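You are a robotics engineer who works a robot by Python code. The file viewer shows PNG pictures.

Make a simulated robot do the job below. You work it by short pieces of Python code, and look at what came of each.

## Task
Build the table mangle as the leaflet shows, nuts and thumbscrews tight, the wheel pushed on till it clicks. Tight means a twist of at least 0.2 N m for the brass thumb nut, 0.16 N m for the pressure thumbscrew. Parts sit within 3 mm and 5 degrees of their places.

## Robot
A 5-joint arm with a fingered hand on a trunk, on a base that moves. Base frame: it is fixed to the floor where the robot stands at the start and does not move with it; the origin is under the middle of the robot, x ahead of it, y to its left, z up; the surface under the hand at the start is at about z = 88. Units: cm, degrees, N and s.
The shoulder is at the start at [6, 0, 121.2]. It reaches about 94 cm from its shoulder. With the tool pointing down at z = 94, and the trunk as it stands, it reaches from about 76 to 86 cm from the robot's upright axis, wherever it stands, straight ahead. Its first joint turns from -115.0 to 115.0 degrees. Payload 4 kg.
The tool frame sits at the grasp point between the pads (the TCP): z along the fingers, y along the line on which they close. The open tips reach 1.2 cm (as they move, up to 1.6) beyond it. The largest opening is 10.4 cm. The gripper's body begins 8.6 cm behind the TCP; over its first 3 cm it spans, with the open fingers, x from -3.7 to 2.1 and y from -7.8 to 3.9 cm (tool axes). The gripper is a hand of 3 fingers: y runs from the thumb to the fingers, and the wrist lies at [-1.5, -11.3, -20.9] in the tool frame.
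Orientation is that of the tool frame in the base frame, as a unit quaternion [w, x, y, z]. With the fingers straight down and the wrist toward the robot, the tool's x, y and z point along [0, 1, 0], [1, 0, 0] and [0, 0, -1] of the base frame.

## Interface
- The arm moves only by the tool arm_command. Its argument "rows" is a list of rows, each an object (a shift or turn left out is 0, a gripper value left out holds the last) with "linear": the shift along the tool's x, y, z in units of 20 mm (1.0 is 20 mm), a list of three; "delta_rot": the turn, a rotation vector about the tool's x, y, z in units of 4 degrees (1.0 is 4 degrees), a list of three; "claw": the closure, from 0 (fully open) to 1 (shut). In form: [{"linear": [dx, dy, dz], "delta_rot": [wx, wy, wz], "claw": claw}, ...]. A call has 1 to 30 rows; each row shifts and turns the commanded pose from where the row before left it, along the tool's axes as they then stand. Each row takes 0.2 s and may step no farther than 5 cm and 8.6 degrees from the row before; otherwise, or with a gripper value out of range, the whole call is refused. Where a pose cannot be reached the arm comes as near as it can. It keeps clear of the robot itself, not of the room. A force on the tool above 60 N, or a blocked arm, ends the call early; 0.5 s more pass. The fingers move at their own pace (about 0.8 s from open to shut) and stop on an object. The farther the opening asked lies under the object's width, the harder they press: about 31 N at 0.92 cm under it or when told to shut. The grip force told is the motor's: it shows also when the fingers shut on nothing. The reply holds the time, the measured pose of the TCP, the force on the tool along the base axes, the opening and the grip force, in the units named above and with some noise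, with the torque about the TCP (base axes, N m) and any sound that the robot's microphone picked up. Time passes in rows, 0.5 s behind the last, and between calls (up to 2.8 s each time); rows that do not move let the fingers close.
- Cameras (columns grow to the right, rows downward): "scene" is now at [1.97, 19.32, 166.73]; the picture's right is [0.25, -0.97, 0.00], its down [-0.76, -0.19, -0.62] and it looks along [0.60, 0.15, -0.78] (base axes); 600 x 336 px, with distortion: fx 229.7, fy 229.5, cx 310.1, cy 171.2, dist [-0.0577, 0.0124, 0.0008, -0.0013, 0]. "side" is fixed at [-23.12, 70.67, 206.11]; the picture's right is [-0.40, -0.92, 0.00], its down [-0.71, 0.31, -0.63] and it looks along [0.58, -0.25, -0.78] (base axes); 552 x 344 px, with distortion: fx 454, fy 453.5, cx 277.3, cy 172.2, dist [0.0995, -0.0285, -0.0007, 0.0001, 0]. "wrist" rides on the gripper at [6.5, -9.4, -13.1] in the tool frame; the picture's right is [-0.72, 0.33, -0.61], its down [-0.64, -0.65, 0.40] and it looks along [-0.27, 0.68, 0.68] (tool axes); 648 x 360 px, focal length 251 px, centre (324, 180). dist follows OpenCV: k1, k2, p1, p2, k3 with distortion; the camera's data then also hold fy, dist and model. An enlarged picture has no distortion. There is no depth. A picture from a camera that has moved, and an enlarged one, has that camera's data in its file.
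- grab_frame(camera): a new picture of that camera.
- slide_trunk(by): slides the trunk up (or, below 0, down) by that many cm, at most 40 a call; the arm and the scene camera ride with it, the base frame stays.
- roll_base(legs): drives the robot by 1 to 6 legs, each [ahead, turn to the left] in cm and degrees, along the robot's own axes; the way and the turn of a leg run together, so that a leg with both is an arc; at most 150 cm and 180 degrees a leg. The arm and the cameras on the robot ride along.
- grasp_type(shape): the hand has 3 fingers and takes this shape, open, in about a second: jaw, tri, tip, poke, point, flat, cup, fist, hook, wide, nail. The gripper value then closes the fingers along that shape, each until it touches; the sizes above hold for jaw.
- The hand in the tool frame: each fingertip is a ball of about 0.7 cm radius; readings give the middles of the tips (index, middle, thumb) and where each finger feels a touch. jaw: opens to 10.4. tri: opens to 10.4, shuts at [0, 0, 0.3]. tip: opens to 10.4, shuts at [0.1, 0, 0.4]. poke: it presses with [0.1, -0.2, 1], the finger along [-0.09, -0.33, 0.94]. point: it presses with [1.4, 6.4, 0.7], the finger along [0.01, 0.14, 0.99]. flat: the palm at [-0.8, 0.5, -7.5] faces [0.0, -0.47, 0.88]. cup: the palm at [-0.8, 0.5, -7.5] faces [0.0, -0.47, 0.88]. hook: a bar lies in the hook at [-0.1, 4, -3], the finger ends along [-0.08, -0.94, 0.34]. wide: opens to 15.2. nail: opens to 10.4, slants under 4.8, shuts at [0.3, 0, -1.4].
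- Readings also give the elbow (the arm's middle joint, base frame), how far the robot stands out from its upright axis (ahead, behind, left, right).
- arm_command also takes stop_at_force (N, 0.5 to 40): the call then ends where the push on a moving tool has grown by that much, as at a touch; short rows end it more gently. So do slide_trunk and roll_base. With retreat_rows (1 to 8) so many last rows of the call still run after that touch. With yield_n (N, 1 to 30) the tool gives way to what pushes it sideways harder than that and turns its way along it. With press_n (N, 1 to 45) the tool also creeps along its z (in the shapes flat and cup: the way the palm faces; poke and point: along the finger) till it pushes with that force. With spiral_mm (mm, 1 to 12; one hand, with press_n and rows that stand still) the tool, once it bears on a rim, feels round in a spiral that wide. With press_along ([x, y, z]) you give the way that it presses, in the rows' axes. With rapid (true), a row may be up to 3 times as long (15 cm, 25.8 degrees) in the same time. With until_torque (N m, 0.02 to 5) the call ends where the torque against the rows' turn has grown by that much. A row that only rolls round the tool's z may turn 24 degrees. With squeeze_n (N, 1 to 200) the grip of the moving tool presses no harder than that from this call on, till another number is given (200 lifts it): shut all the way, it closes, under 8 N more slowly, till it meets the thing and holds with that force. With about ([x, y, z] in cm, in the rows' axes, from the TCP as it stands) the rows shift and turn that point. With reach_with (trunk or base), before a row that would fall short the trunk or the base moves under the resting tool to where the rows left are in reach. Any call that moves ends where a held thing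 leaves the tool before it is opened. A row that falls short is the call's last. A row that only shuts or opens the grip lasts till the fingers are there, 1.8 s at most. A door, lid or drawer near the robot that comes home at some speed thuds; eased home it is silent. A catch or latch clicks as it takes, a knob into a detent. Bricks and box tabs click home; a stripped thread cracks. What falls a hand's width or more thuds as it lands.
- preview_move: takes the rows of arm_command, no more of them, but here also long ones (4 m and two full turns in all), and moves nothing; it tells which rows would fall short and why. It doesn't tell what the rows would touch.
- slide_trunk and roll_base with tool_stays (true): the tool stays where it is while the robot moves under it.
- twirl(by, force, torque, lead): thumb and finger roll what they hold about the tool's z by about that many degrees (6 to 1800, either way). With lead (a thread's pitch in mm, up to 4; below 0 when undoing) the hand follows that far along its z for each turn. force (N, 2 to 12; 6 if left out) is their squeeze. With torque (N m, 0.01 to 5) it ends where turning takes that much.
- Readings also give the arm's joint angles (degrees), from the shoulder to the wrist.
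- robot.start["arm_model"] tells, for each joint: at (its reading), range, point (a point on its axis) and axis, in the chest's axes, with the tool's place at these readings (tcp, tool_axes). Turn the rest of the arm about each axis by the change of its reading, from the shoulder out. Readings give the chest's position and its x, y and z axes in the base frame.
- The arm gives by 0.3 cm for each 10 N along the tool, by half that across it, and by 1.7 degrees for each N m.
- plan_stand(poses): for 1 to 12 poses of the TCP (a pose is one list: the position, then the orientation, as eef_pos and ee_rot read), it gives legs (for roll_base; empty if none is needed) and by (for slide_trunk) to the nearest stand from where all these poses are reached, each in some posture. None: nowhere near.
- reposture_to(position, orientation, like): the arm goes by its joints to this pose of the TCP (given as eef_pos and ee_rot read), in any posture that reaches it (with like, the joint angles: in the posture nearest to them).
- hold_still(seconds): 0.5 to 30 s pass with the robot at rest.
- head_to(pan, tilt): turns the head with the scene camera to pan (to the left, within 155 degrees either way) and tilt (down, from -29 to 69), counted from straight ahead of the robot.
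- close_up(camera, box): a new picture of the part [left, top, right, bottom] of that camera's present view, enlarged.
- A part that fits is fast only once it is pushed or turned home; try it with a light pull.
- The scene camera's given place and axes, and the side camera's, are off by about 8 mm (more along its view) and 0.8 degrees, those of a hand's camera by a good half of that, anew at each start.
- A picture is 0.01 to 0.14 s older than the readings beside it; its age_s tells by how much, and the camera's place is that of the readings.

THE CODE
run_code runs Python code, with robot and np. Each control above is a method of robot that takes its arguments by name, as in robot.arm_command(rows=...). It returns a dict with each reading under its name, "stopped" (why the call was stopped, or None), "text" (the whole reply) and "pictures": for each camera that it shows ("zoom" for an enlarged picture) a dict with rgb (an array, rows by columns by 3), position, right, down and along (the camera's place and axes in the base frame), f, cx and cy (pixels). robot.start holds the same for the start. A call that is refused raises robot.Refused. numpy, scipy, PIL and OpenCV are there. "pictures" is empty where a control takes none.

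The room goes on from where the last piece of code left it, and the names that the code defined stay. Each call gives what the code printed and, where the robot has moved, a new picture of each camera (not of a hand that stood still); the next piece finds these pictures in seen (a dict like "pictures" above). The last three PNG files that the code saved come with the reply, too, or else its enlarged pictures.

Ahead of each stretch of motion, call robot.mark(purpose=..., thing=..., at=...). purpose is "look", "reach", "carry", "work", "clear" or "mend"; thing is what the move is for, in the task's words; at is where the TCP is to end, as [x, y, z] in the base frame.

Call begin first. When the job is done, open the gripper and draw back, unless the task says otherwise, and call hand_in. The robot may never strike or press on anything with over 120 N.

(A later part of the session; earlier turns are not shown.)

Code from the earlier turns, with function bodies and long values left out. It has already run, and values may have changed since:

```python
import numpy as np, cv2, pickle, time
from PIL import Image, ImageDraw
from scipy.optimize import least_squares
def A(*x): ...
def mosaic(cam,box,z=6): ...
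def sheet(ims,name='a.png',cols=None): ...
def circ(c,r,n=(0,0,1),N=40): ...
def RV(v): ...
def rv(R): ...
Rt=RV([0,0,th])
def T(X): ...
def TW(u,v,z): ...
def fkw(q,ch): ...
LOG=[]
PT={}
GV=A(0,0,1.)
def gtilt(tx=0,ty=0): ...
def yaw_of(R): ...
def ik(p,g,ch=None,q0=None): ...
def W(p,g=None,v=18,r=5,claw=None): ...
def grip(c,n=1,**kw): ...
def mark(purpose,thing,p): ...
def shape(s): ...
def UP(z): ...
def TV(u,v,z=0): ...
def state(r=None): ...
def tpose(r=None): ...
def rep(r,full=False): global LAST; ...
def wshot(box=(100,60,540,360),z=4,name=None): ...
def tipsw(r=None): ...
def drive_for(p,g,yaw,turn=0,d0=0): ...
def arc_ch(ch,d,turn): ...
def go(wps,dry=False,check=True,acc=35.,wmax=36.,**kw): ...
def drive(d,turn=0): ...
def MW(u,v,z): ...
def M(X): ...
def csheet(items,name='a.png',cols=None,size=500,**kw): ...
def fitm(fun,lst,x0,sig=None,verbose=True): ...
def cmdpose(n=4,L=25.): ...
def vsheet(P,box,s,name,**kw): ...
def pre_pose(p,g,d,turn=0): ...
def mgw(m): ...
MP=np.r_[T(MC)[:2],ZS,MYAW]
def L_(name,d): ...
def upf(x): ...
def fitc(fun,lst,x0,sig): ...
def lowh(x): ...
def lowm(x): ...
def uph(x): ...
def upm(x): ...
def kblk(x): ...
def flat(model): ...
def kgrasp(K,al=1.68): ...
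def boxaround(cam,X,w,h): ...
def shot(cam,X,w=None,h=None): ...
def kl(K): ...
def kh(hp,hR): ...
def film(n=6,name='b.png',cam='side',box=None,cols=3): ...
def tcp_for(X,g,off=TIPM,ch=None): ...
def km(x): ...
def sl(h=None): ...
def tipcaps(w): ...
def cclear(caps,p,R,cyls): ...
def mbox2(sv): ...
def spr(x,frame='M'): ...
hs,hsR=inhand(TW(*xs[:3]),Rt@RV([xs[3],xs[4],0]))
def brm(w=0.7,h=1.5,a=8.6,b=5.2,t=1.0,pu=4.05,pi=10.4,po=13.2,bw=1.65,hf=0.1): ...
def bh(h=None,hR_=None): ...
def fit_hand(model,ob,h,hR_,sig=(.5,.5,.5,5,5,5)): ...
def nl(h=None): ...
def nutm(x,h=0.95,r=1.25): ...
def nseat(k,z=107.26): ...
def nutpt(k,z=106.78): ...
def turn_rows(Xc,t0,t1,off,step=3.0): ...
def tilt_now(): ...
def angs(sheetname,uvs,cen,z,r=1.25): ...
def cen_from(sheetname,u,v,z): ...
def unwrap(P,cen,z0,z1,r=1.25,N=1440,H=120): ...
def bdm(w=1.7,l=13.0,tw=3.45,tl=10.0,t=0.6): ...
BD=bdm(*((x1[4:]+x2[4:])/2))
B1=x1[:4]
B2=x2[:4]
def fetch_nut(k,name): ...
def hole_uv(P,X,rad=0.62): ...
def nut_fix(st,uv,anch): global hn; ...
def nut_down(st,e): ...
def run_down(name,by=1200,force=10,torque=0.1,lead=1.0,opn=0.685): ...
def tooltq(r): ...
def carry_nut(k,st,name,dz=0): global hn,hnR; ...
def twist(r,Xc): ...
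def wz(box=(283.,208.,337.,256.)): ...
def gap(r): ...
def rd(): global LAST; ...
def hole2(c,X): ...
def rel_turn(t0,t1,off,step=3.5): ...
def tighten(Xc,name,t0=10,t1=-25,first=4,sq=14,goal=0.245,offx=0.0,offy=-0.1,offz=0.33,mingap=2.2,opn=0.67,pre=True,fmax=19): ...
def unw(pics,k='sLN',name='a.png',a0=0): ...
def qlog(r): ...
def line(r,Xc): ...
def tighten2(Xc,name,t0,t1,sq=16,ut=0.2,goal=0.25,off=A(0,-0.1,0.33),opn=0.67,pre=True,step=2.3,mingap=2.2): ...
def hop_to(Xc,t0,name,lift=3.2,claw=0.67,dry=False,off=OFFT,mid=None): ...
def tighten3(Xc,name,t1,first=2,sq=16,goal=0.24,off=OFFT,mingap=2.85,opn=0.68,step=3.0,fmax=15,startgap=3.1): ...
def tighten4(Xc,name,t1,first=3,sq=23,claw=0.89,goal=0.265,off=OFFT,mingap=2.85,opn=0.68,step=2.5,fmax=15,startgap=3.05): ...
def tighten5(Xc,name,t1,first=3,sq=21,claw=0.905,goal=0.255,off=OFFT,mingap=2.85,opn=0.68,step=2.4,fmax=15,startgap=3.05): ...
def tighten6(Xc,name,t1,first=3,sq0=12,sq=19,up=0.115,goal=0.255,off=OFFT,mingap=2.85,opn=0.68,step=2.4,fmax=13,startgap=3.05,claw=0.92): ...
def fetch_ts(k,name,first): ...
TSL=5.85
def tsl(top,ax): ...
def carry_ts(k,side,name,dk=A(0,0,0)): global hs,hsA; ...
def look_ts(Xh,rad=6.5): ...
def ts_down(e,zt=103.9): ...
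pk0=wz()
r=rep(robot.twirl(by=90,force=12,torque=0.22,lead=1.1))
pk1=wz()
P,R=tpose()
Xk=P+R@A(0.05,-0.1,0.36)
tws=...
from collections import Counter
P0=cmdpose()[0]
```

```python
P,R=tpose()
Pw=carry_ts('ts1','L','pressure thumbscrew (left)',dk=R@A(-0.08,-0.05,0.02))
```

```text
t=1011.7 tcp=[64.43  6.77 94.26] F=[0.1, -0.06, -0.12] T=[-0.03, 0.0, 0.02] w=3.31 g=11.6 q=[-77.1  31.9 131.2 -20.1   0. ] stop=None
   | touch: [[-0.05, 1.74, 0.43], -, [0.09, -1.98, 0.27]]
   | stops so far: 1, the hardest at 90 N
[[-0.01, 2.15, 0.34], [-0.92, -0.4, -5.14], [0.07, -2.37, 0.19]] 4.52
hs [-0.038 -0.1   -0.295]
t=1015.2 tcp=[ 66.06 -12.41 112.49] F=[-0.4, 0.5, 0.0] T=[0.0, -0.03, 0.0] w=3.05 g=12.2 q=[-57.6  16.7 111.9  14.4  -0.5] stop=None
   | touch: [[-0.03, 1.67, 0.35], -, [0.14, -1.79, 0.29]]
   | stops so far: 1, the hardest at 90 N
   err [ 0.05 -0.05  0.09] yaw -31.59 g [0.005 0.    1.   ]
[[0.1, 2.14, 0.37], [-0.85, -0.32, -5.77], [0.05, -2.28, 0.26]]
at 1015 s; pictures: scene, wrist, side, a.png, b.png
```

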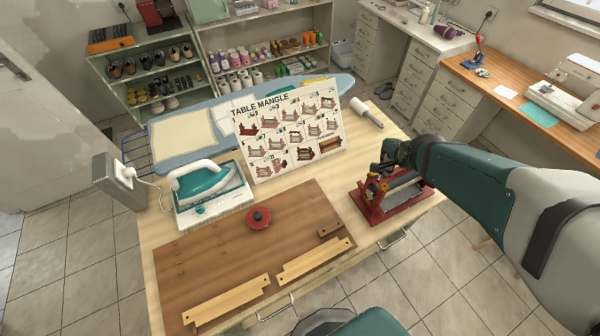

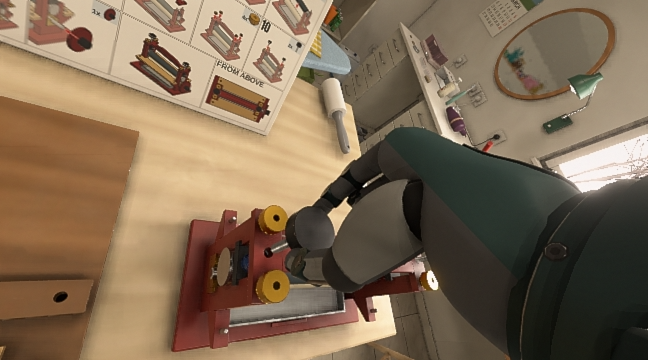

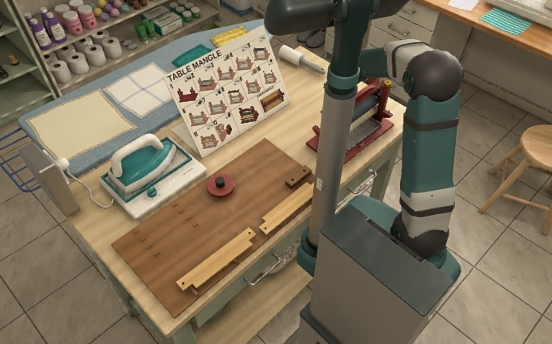

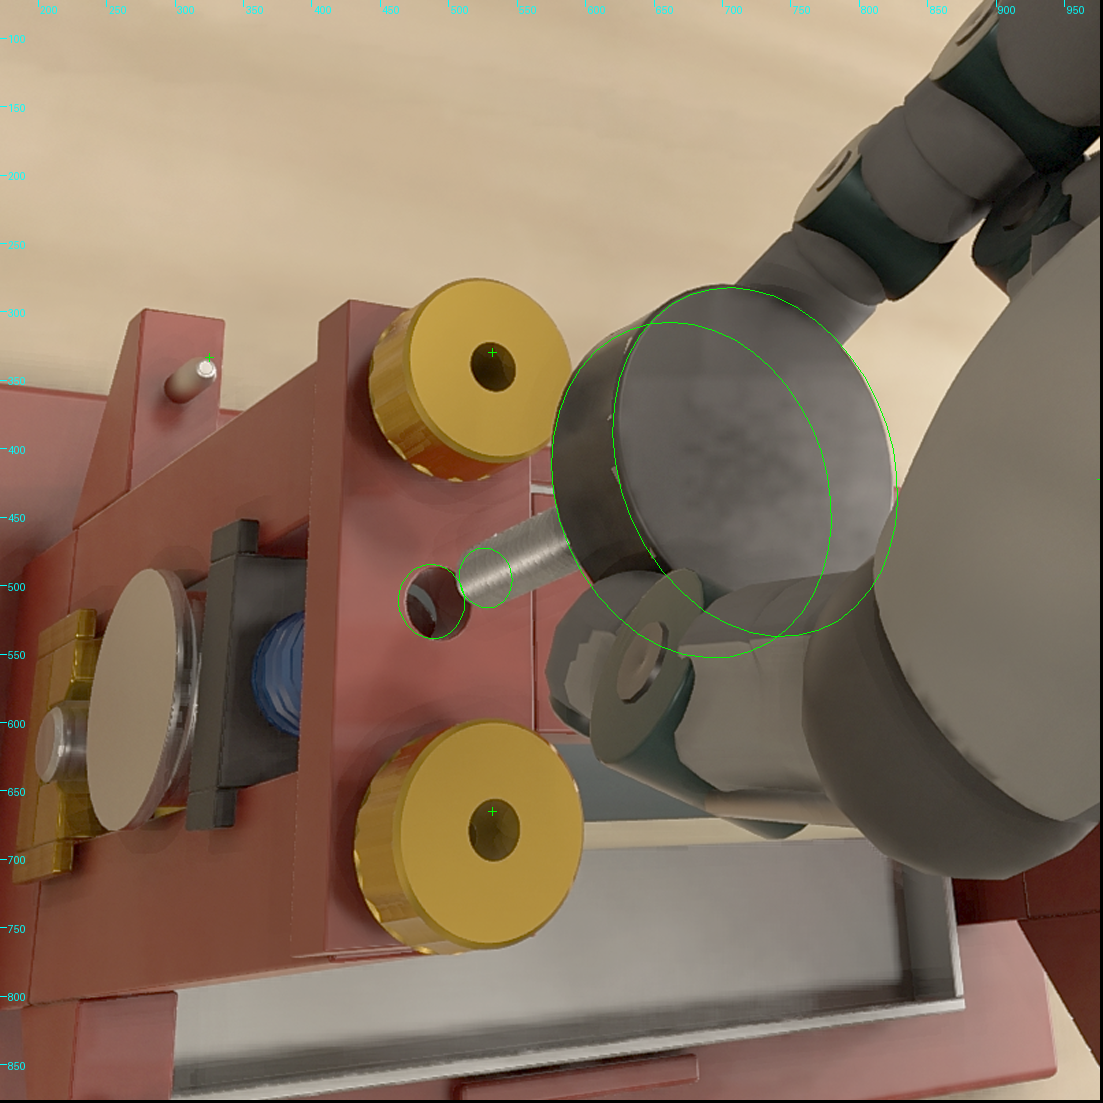

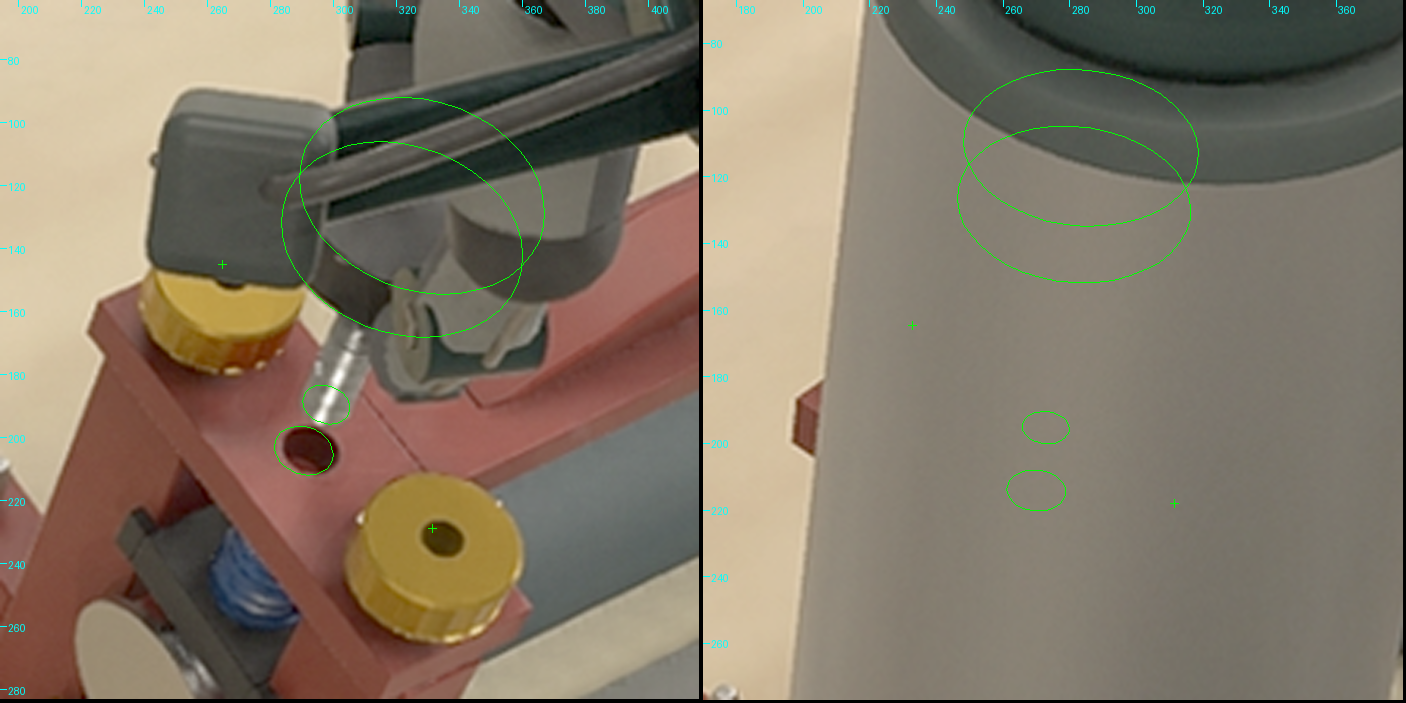

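```python
P,R=tpose(); print(M(P+R@(hs+hsA*TSL)))
t=ts_down(TV(0.06,0.02))
if t[2]<104.75:
    mark('work','pressure thumbscrew (left)',tpose()[0]-UP(0.25))
    r=rep(robot.twirl(by=1200,force=12,torque=0.18,lead=1.1))
    if 'no room' in str(r['stopped']): grip(0.55,1)
    print(M(tpose()[0]),LAST['fingertips'])
Pw=look_ts(MW(-0.08,11.72,105.64),5.5)
```

```text
[ -0.05  11.72 106.93]
t=1017.8 tcp=[ 66.04 -12.47 110.19] F=[-0.6, -0.4, 1.8] T=[0.01, 0.0, 0.0] w=3.07 g=12.3 q=[-57.5  18.9 113.2  10.8  -0.1] stop=stopped in row 11: the force on the tool changed by as much as was asked; the commanded pose now lies on the row's line, as far along as the tool got
   | touch: [[-0.05, 1.65, 0.39], -, [0.0, -1.91, 0.39]]
   | stops so far: 1, the hardest at 90 N
   | stopped in row 11: the force on the tool changed by as much as was asked; the commanded pose now lies on the row's line, as far along as the tool got
   err [ 0.06 -0.05  0.81] yaw -32.01 g [ 0.001 -0.002  1.   ]
tip [ -0.04  11.68 104.63] knob top [ -0.05  11.69 110.48] [[0.03, 2.1, 0.38], [-0.85, -0.32, -5.77], [-0.01, -2.35, 0.25]]
t=1059.7 tcp=[ 66.04 -12.41 109.88] F=[-0.1, -0.6, 0.0] T=[-0.01, 0.0, -0.03] w=3.96 g=0.1 q=[-57.6  19.2 113.3  10.5  -0.1] stop=the twist at the wrist rose to the torque asked for
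   | stops so far: 1, the hardest at 90 N
   | fingers rolled: 809.0
   | strokes: 21
   | stopped: the twist at the wrist rose to the torque asked for
[  0.06  11.73 109.88] [[-0.08, 2.56, 0.37], [-0.93, -0.28, -5.06], [0.17, -2.81, 0.33]]
at 1061 s; pictures: scene, wrist, side, a.png, b.png
```

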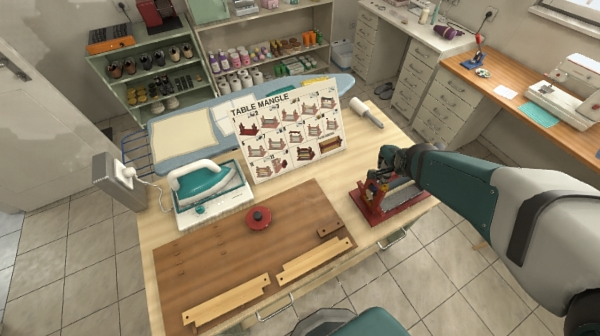

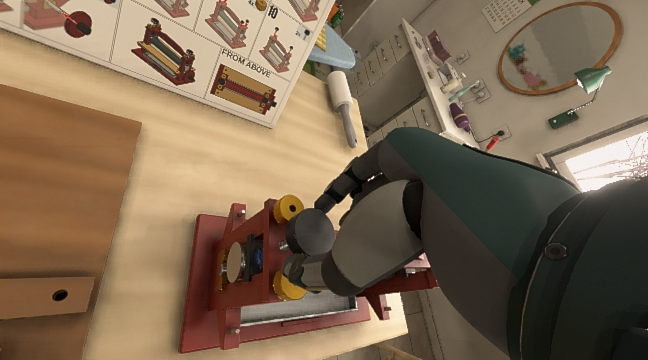

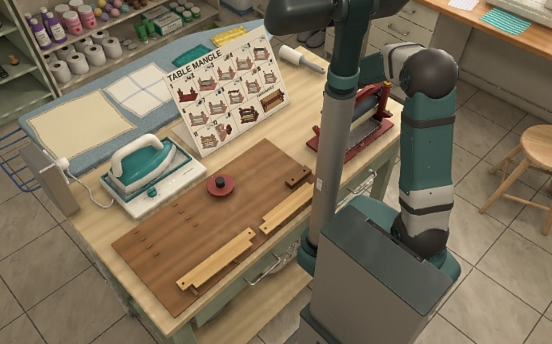

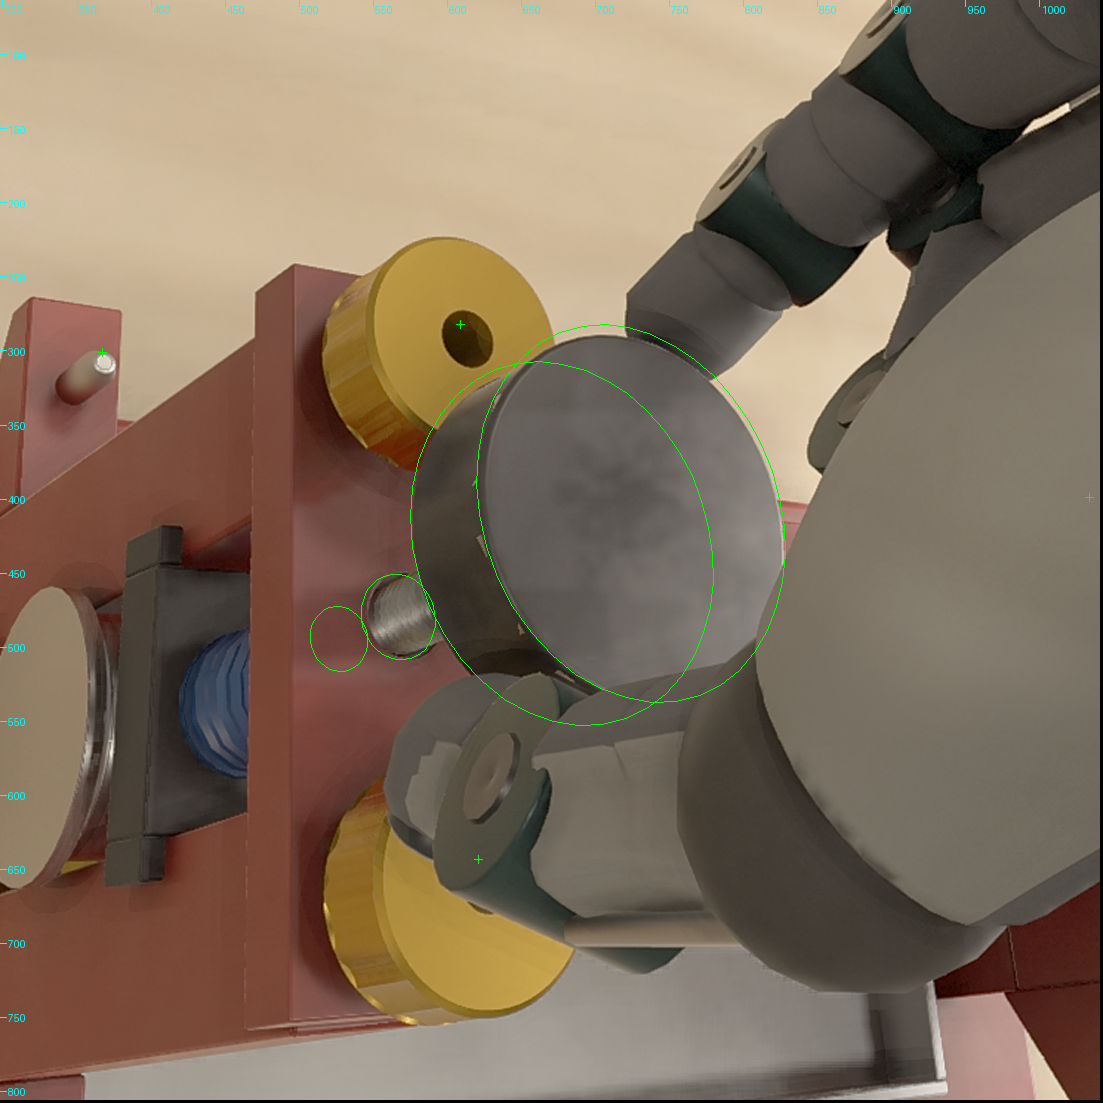

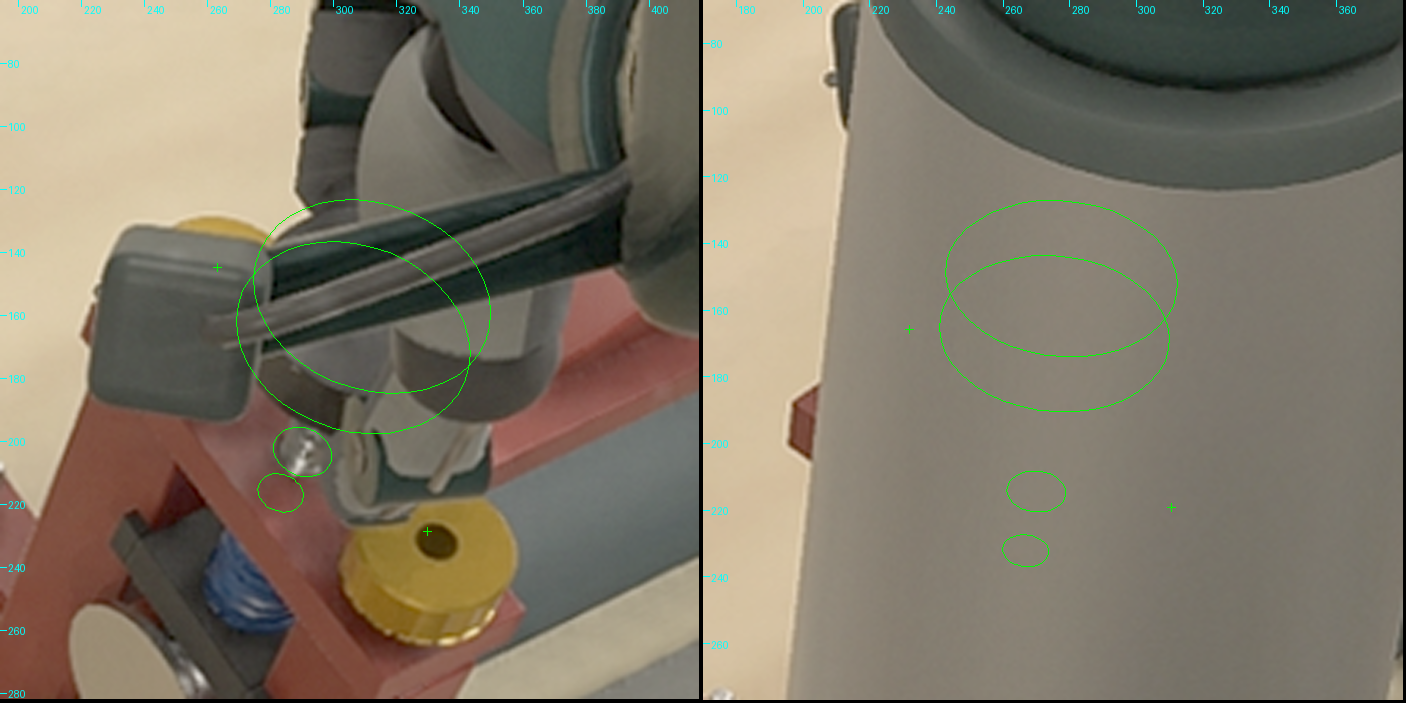

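```python
P,R=tpose(); Xk=P+R@A(-0.1,-0.13,0.33)
tws=tighten6(Xk,'pressure thumbscrew (left)',-26,first=2,sq0=15,sq=19,up=0.1,goal=0.215,mingap=3.9,opn=0.54,startgap=4.1,claw=0.82,off=A(-0.06,-0.12,0.33))
print(tws)
```

```text
tilt 0.01529324836066528 part in tool [-0.1  -0.13  0.33]
  >> 1062.7 tilt 0 [0.   2.07 0.41] [ 0.04 -2.41  0.27] gap 4.48 15.2 (array([0.024, 0.015, 0.01 ]), array([ 1.3, -1.5,  0.4])) part [-0.13 -0.1   0.28] TWIST -0.01  
  >> 1063.6 tilt -5 [0.11 2.12 0.41] [-0.2  -2.45  0.11] gap 4.59 15.2 (array([ 0.004,  0.012, -0.13 ]), array([2.3, 0.1, 0.5])) part [-0.15 -0.06  0.28] TWIST 0.131  
  >> 1064.3 tilt -7 [0.01 2.03 0.42] [-0.32 -2.36  0.23] gap 4.41 19.1 (array([ 0.061, -0.033, -0.255]), array([ 3.9, -0.7,  0.6])) part [-0.19 -0.09  0.28] TWIST 0.264  
t=1065.5 tcp=[ 65.94 -12.54 109.85] F=[0.3, 1.47, 0.74] T=[0.01, 0.03, -0.02] w=4.8 g=0.0 q=[-56.7  18.8 114.7   8.8  11.4] stop=None
   | stops so far: 1, the hardest at 90 N
[0.13, 0.26]
at 1066 s; pictures: scene, wrist, side
```

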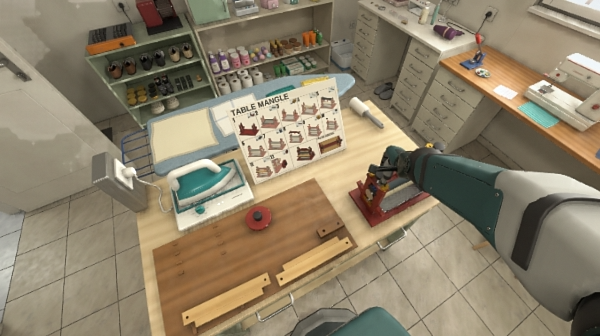

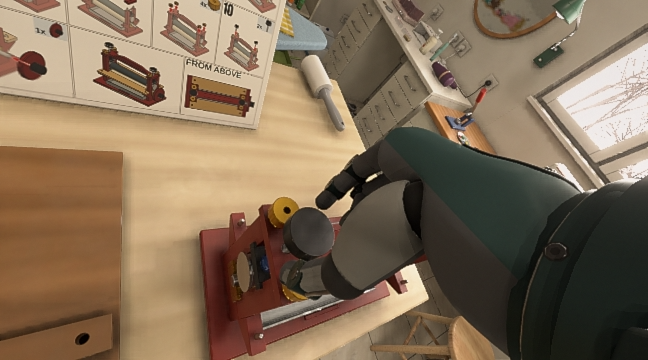

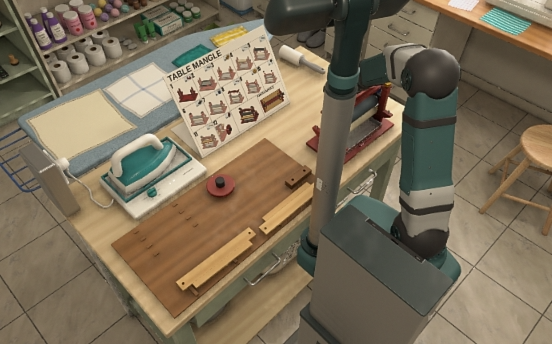

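```python
def bdw(B): return flat(BD)(B)
def bdl(D): return [A([D[k] for k in('kp','fp','rp','tp','tm','rm','fm','km','kp')]),A([D[k] for k in('kbp','kbm')]),A([D[k] for k in('tbp','tbm')])]
items=[];L=[]
for B in (B1,B2):
    D=bdw(B); L+=bdl(D)+[circ(D['hp'],0.4),circ(D['hm'],0.4)]
    for k in ('hp','hm'):
        items+=[(shot('scene',D[k]),D[k],3.6),(shot('side',D[k]),D[k],3.6)]
csheet(items,'a.png',cols=4,size=450,gamma=0.9,lines=L)
ch=state()[3]
for nm,X,g in (('far',MW(5.5,0,97.7),gtilt(-37,0)),('farhi',MW(7,0,114),gtilt(-37,0))):
    for d in (0,3,10,20,40):
        q,e,R=ik(X,g,arc_ch(ch,d,0)); print(nm,d,q.round(1),round(e,2),round(yaw_of(R),1))
for dz in (0,8,16,24):
    c=arc_ch(ch,39.5,0); c=(c[0]+UP(dz),c[1])
    for X,g in ((MW(-5.5,0,97.7),gtilt(35,0)),(MW(-9,0,101),gtilt(35,0))):
        q,e,R=ik(X,g,c); print('near',dz,q.round(1),round(e,2),round(yaw_of(R),1))
for x in LOG:
    if x['shape']=='jaw' and x['grasp_force']>5: print(x['t'],x['gripper_width'],x['grasp_force'],x['fingertips'])
```

```text
far 0 [-53.3  77.4  24.5  78.  -35.7] 0.0 -0.7
far 3 [-55.4  69.   41.   70.  -35.8] 0.0 1.7
far 10 [-61.   59.3  60.   60.7 -36.3] 0.0 7.6
far 20 [-70.   51.4  75.3  53.3 -36.9] 0.0 17.3
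far 40 [-93.   44.4  88.9  46.7 -67.4] 0.0 70.8
farhi 0 [-56.5  70.2  12.3  97.5 -96.8] 0.0 63.6
farhi 3 [-57.7  70.2  12.3  97.5 -66.7] 0.0 34.9
farhi 10 [-61.6  53.5  43.8  82.7 -36.2] 0.0 8.2
farhi 20 [-70.5  42.8  62.9  74.3 -36.8] 0.0 17.7
farhi 40 [-92.9  33.9  78.   68.1 -67.1] 0.0 70.4
near 0 [-87.7  43.  152.8 -87.8  -0. ] 0.0 -1.9
near 0 [-87.6  35.4 161.  -88.4  -0. ] 0.0 -2.0
near 8 [-87.7  61.8 143.7 -97.5  -0. ] 0.0 -1.9
near 8 [ -87.6   57.5  152.2 -101.7   -0. ] 0.0 -2.0
near 16 [ -87.7   77.2  132.1 -101.4   -0. ] 0.0 -1.9
near 16 [ -87.6   74.3  140.9 -107.2   -0. ] 0.0 -2.0
near 24 [ -87.7   90.6  118.7 -101.3   -0. ] 0.0 -1.9
near 24 [ -87.6   88.2  127.7 -107.9   -0. ] 0.0 -2.0
71.2 2.09 13.7 [[0.58, 0.97, 0.29], [-1.14, 1.99, 0.24], [0.08, -1.35, 0.23]]
72.5 1.76 13.9 [[0.6, 0.83, 0.2], [-1.21, 1.87, 0.39], [0.08, -1.35, 0.23]]
75.2 1.57 13.9 [[0.6, 0.83, 0.2], [-1.11, 1.91, 0.35], [0.08, -1.35, 0.23]]
78.0 1.44 14.3 [[0.57, 0.8, 0.32], [-1.0, 1.87, 0.41], [-0.01, -1.43, 0.32]]
79.5 1.61 13.8 [[0.57, 0.8, 0.32], [-1.12, 1.69, 0.27], [0.2, -1.36, 0.2]]
81.2 1.72 13.9 [[0.56, 0.8, 0.19], [-1.12, 1.75, 0.41], [-0.01, -1.37, 0.22]]
83.4 1.72 14.0 [[0.56, 0.8, 0.19], [-1.12, 1.75, 0.41], [-0.01, -1.37, 0.22]]
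87.7 1.62 14.1 [[0.59, 0.89, 0.37], [-1.22, 1.82, 0.26], [-0.01, -1.37, 0.22]]
100.3 1.87 10.9 [[0.47, 0.94, 0.2], [-1.12, 1.71, 0.36], [0.1, -1.45, 0.16]]
103.2 1.57 14.1 [[0.61, 0.82, 0.19], [-1.1, 1.71, 0.45], [0.1, -1.45, 0.16]]
107.7 1.56 14.3 [[0.55, 0.7, 0.14], [-1.21, 1.68, 0.37], [-0.11, -1.36, 0.22]]
112.2 1.61 13.7 [[0.56, 0.57, 0.07], [-1.21, 1.68, 0.37], [-0.11, -1.56, 0.13]]
115.0 1.41 14.0 [[0.54, 0.59, 0.25], [-1.21, 1.68, 0.37], [-0.11, -1.48, 0.3]]
119.9 1.49 14.4 [[0.44, 0.71, 0.23], [-1.21, 1.68, 0.37], [-0.09, -1.42, 0.27]]
133.3 3.5 25.0 [[0.56, 2.28, 0.46], [-1.17, 2.46, 0.34], [0.06, -2.77, 0.23]]
135.9 3.02 25.1 [[0.62, 2.2, 0.46], [-1.08, 2.41, 0.24], [0.03, -2.6, 0.32]]
140.0 3.01 24.8 [[0.47, 2.24, 0.4], [-0.97, 2.23, 0.41], [0.1, -2.57, 0.29]]
142.2 2.86 24.5 [[0.47, 2.24, 0.4], [-0.97, 2.23, 0.41], [0.04, -2.46, 0.31]]
144.5 2.86 24.9 [[0.47, 2.24, 0.4], [-0.97, 2.23, 0.41], [-0.04, -2.53, 0.22]]
156.1 3.25 30.2 [[0.63, 2.19, 0.41], [-1.06, 2.36, 0.31], [-0.05, -2.52, 0.31]]
158.6 2.83 30.5 [[0.48, 2.25, 0.31], [-1.11, 2.17, 0.45], [-0.04, -2.46, 0.31]]
162.4 2.76 30.2 [[0.67, 2.14, 0.43], [-0.99, 2.26, 0.41], [-0.04, -2.46, 0.31]]
164.3 2.76 30.4 [[0.72, 2.15, 0.36], [-0.99, 2.26, 0.41], [-0.04, -2.46, 0.31]]
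168.8 2.71 30.1 [[0.72, 2.15, 0.36], [-0.99, 2.26, 0.41], [-0.04, -2.46, 0.31]]
305.6 0.92 31.2 [[0.38, 1.2, 0.41], [-1.21, 1.29, 0.42], [-0.1, -1.23, 0.33]]
307.8 0.85 31.4 [[0.92, 1.22, 0.42], [-1.1, 1.33, 0.41], [-0.07, -1.17, 0.35]]
311.5 0.84 30.9 [[0.7, 1.21, 0.41], [-1.13, 1.16, 0.48], [0.27, -1.16, 0.28]]
313.1 0.84 30.8 [[0.7, 1.21, 0.41], [-1.13, 1.16, 0.48], [0.11, -1.16, 0.31]]
314.2 0.84 31.0 [[0.7, 1.21, 0.41], [-1.13, 1.16, 0.48], [0.11, -1.16, 0.31]]
316.8 0.89 30.8 [[0.67, 1.19, 0.34], [-1.13, 1.16, 0.48], [0.08, -1.24, 0.4]]
659.5 1.46 30.2 [[1.11, 0.79, 0.27], [-1.15, 1.1, 0.22], [0.14, -1.17, 0.09]]
661.6 0.28 31.5 [[0.61, 0.29, 0.31], [-1.4, 1.42, 0.63], [0.52, -0.24, -0.11]]
663.2 0.2 31.0 [[0.61, 0.68, 0.44], [-1.31, 0.97, 0.45], [0.9, 0.05, -0.19]]
664.8 0.0 30.9 [[0.57, 0.33, 0.27], [-1.23, 0.89, 0.37], [0.96, 0.29, -0.11]]
666.4 0.0 30.6 [[0.56, 0.26, 0.5], [-1.42, 0.35, 0.44], [1.19, 0.28, -0.16]]
at 1066 s; pictures: a.png
```

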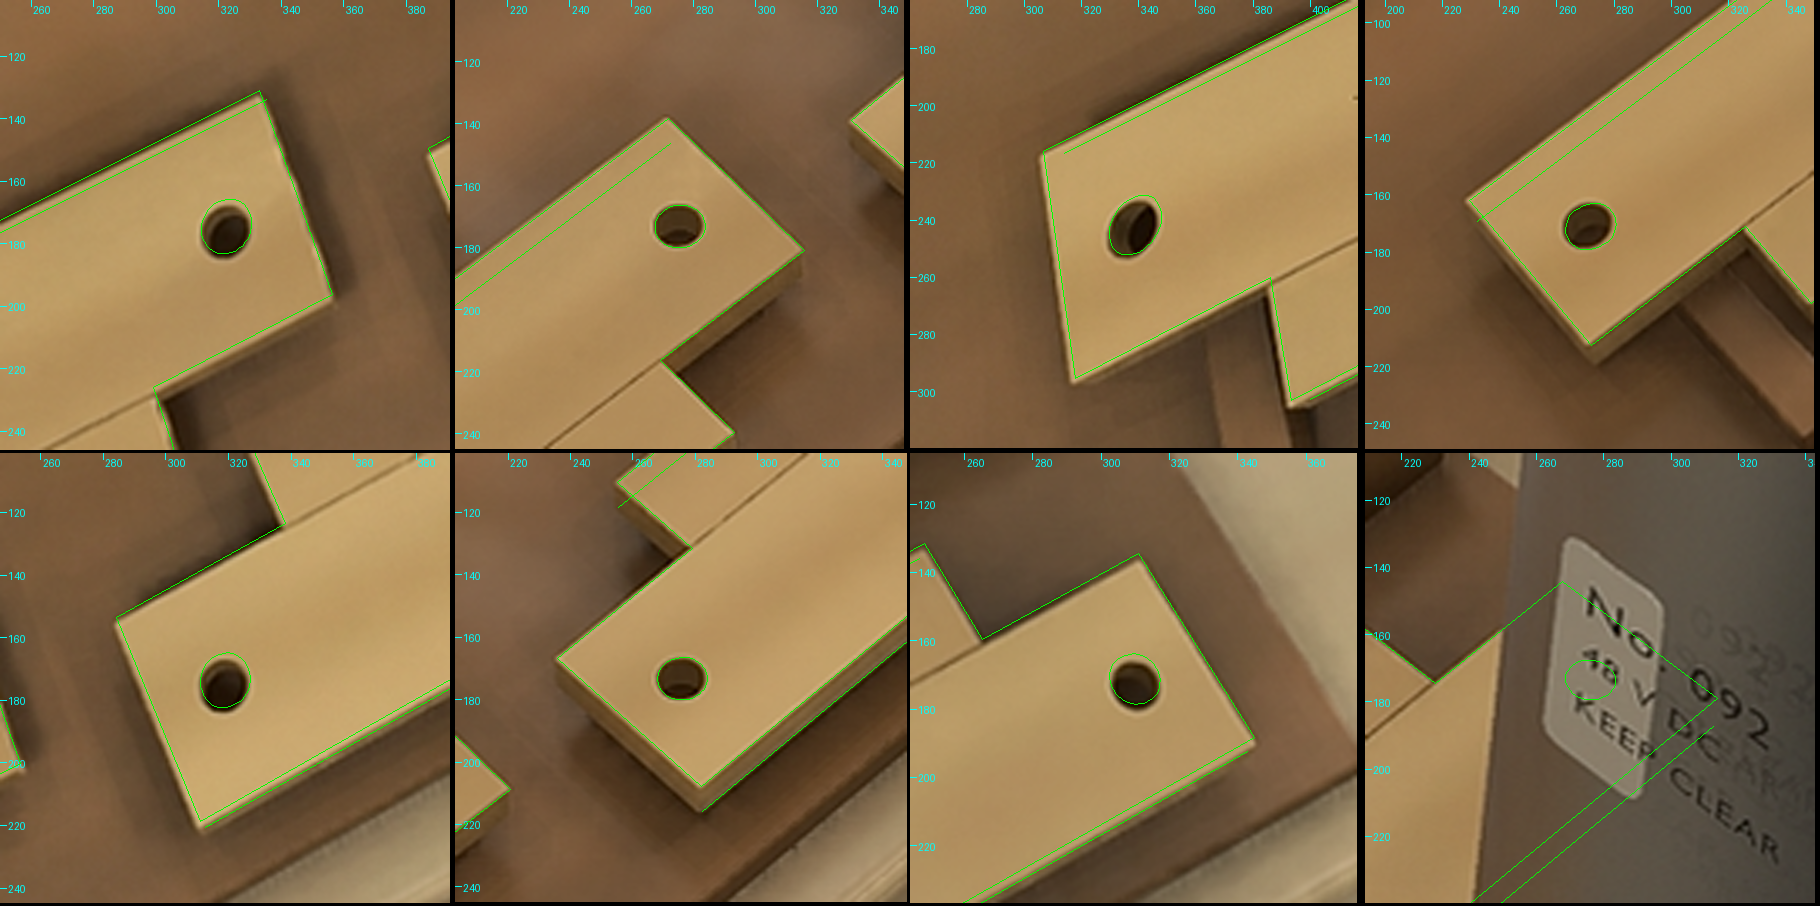

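```python
src=open('/workdir/lib8.py').read()
def ik5(p,o,ch,q0):
    """o=(pitch sum q2+q3+q4, q5) in degrees"""
    f=lambda x:fkw(A(x[0],x[1],x[2],o[0]-x[1]-x[2],o[1]),ch)[0]-p
    s=least_squares(f,A(q0[:3]),xtol=1e-10,ftol=1e-12); x=s.x
    return A(x[0],x[1],x[2],o[0]-x[1]-x[2],o[1]),np.linalg.norm(s.fun)
def ik6(P,R,ch,q0,w=0.4):
    def f(q): p,r=fkw(q,ch); return np.r_[p-P,w*rv(R.T@r)]
    s=least_squares(f,q0); return s.x,np.linalg.norm(s.fun)
def o_of(q): return A(q[1]+q[2]+q[3],q[4])
p5=src[src.index('def plan'):src.index('TARGET=[None]')]
p5=p5.replace('def plan(','def plan5(').replace("g0=R0.T@A(0,0,-1); q=ikg(P0,g0,ch,q)[0];","q=ik6(P0,R0,ch,q)[0]; g0=np.r_[np.radians(o_of(q)),0];")
p5=p5.replace("Gs.append(A(w['g']) if","Gs.append(np.r_[np.radians(w['g']),0] if").replace("qq,e=ikg(x[:3],x[3:6],ch,Q[-1])","qq,e=ik5(x[:3],np.degrees(x[3:5]),ch,Q[-1])")
p5=p5.replace("return rows_from(P0,R0,poses","return rows_from(P0,fkw(q,ch)[1],poses")
g5=src[src.index('def go('):].replace('def go(','def go5(').replace('plan(wps','plan5(wps')
open('/workdir/lib12.py','w').write(p5+g5); exec(p5+g5)
print('GV as o',o_of(ik(TW(60,14,95),GV)[0]))
BG=A(0.886,0,-0.32)   # grip centre in the board's frame
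JOFF=A(-0.12,-0.1,0.33)
def bpose(B): return TW(*B[:3]),Rt@RV([0,0,B[3]])
pb,Rb=bpose(B1); Xg=pb+Rb@BG; pG=tcp_for(Xg,GV,JOFF)
d,q,e,c=drive_for(pG,GV,B1[3]-180+2.0,d0=-25); print(d,q,c)
pp=pre_pose(pG+UP(7),GV,d); print(T(pp))
P0=cmdpose()[0]
mark('reach','board (far)',pG)
go([W(P0+UP(3.8),v=10,r=2.0),W(TW(62,0,112.5),GV,v=23,r=8),W(pp,GV,v=23)])
shape('jaw')
drive(d)
```

```text
GV as o [142.994  -0.002]
-24.93 [-90.   36.1 140.6 -33.7  -0. ] [ 18.66  46.26 121.19]
[58.98 17.13 97.32]
t=1069.4 tcp=[58.95 17.05 97.21] F=[-0.1, 0.1, -0.8] T=[-0.01, 0.02, 0.01] w=4.8 g=0.0 q=[-89.9  21.5 143.5 -22.1   0. ] stop=None
   | stops so far: 1, the hardest at 90 N
   err [-0.03 -0.08 -0.11] yaw 0.31 g [-0.    -0.002  1.   ]
t=1070.3 tcp=[58.95 17.13 97.26] F=[0.0, -0.2, -0.2] T=[0.01, 0.03, 0.02] w=9.99 g=0.1 q=[-90.   21.4 143.5 -22.    0.1] stop=None
   | stops so far: 1, the hardest at 90 N
   tips [[0.61, 5.44, 0.44], [-1.11, 5.19, 0.36], [0.04, -5.81, 0.22]]
t=1072.1 tcp=[58.81 41.95 97.25] F=[0.0, -1.0, 0.1] T=[0.02, 0.02, -0.01] w=9.83 g=0.1 q=[-89.9  21.4 143.5 -22.    0. ] stop=None
   | stops so far: 1, the hardest at 90 N
   base [ 18.7   46.26 121.19] -89.69
at 1072 s; pictures: scene, wrist, side
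```

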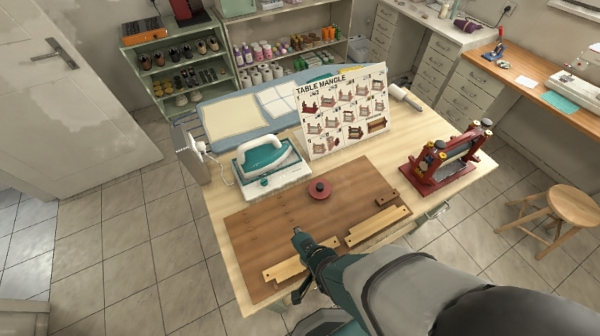

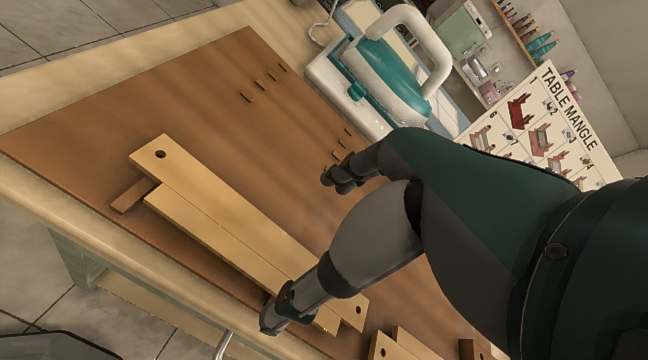

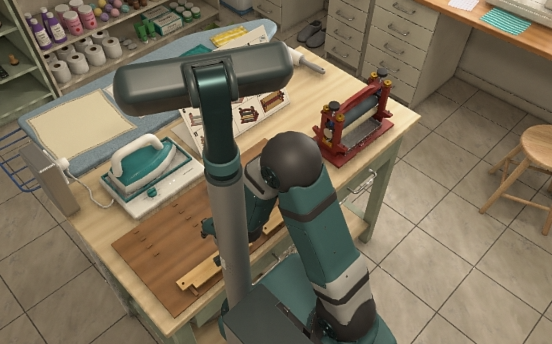

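```python
Pw=wshot((100,110,420,360),3.5); D=bdw(B1)
vsheet(Pw,None,1.0,'a.png',gamma=0.8,lines=bdl(D)+[circ(D['hp'],0.39),circ(D['hm'],0.39)],pts=list(tipsw()))
Pd=mosaic('side',boxaround('side',MW(0,0,99),110,110)); G=mgw(MP)
csheet([(Pd,MW(0,0,99),18.5)],'b.png',size=1300,gamma=0.7,lines=[circ(PT[k],1.25) for k in('ntLF','ntLN','ntRN','ntRF')]+[circ(MW(0,s*11.8,110.15),1.8) for s in(1,-1)],pts=[G[k] for k in G if k[0] in 'dt'])
```

```text
at 1072 s; pictures: a.png, b.png
```

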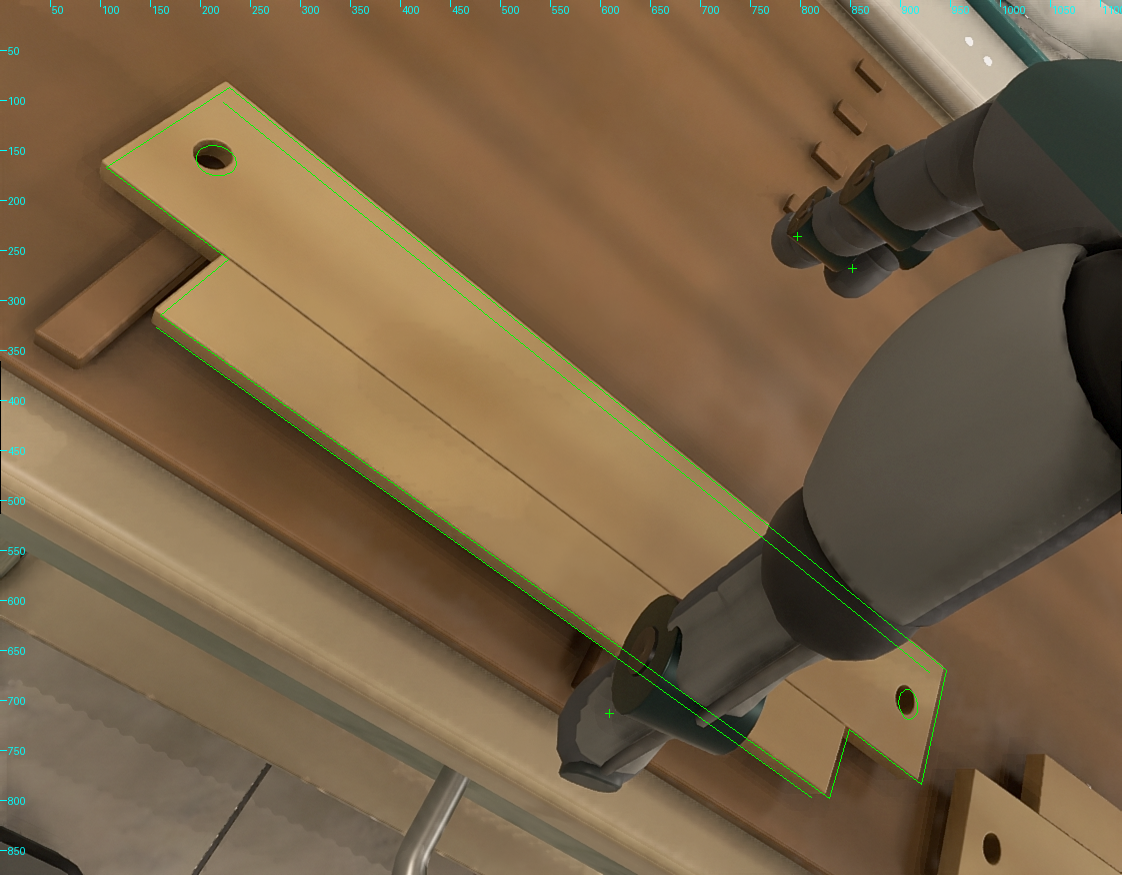

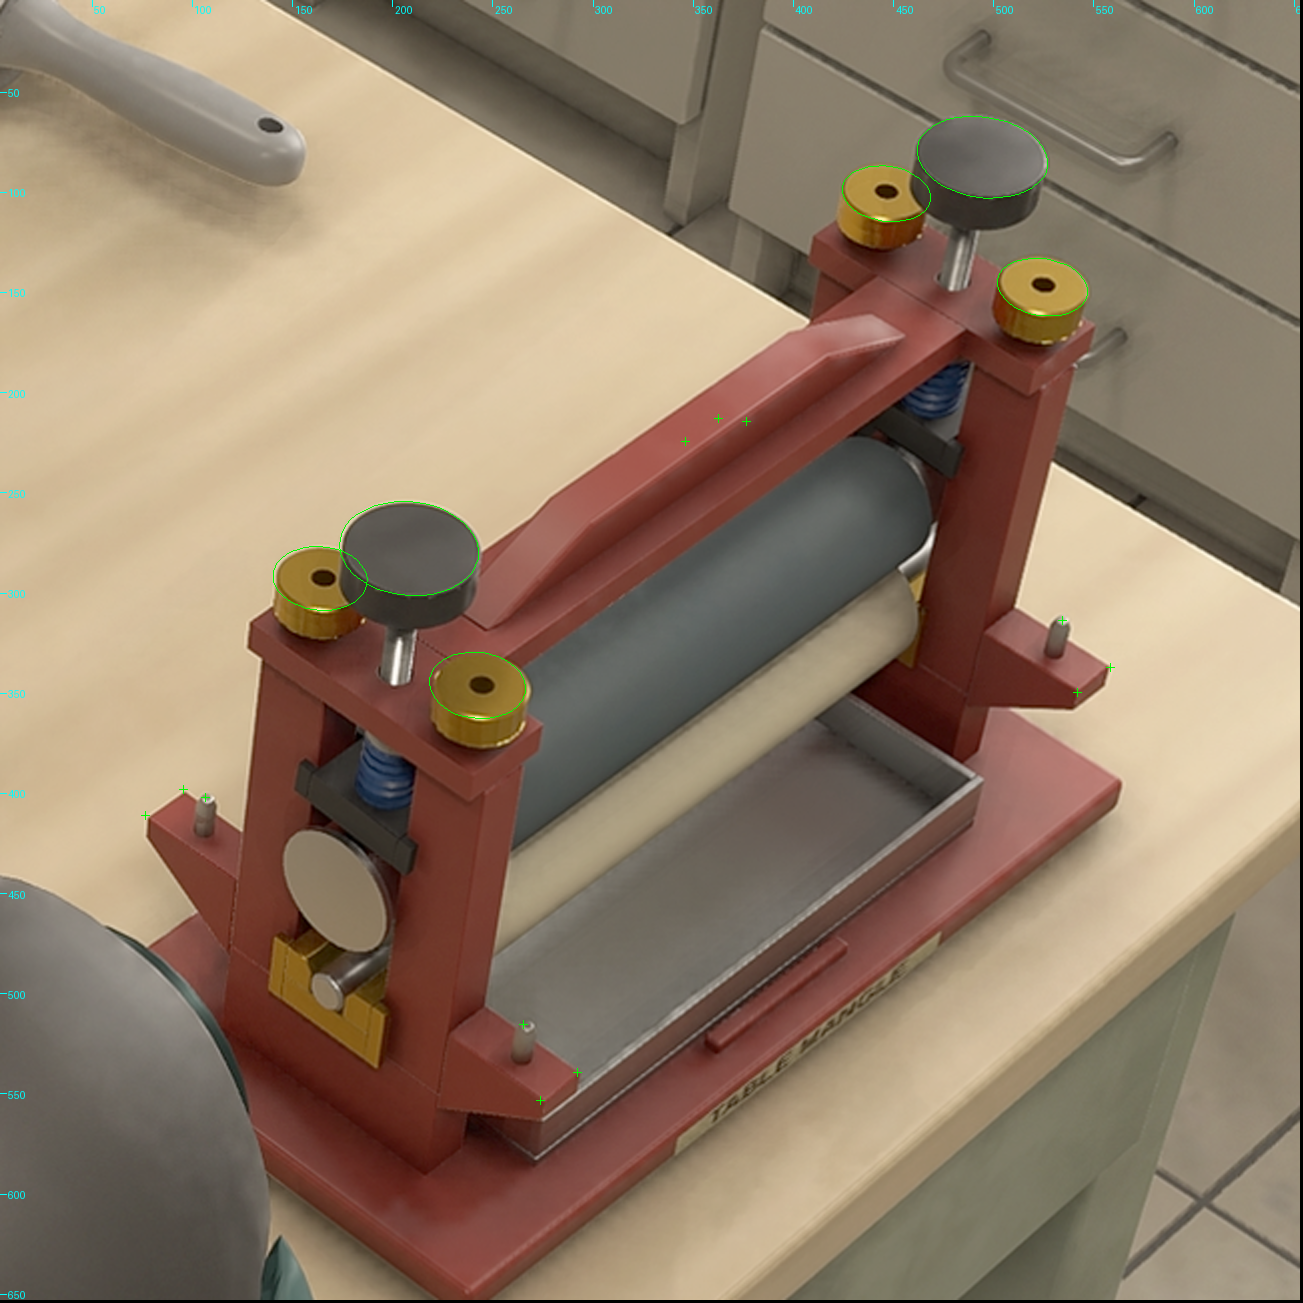

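```python
x=fitm(flat(BD),L_('a.png',{'hm':(213,155),'km':(226,82),'fm':(101,163),'tm':(152,312),'rm':(222,254),'hp':(905,699),'kp':(944,668),'fp':(920,783),'tp':(824,795),'rp':(848,730)}),B1,sig=(.3,.3,.1,1))
B1k=x; pb,Rb=bpose(B1k); Xg=pb+Rb@BG; pG=tcp_for(Xg,GV,JOFF); print(T(pG))
go([W(pG+UP(2.0),GV,v=10,r=0.8,claw=0.345),W(pG,v=4)],squeeze_n=15)
Pw=wshot((110,70,440,360),3.5); D=bdw(B1k)
vsheet(Pw,None,1.0,'a.png',gamma=0.8,lines=bdl(D)+[circ(D['hp'],0.39),circ(D['hm'],0.39)],pts=list(tipsw()))
print([(Rb.T@(t-pb)).round(2) for t in tipsw()])
```

```text
fit [ 59.67  42.03  90.34 178.38] res [-1.1  0.4 -0.9  0.3 -0.4 -0.5  2.1 -1.3  0.6  0.7  0.7  3.   0.4  0.6 -1.4 -1.   2.   0.5 -1.5 -2.5]
[58.89 42.17 90.35]
t=1074.0 tcp=[58.87 42.17 90.31] F=[-0.4, -0.4, -0.1] T=[0.0, 0.02, -0.01] w=7.02 g=0.1 q=[-90.3  36.1 140.5 -33.6   0.3] stop=None
   | stops so far: 1, the hardest at 90 N
   err [-0.02  0.   -0.04] yaw 0.37 g [-0.003  0.     1.   ]
[array([-3.23, -0.99, -0.46]), array([-3.34,  0.93, -0.45]), array([ 5.  ,  0.01, -0.31])]
at 1074 s; pictures: scene, wrist, side, a.png
```

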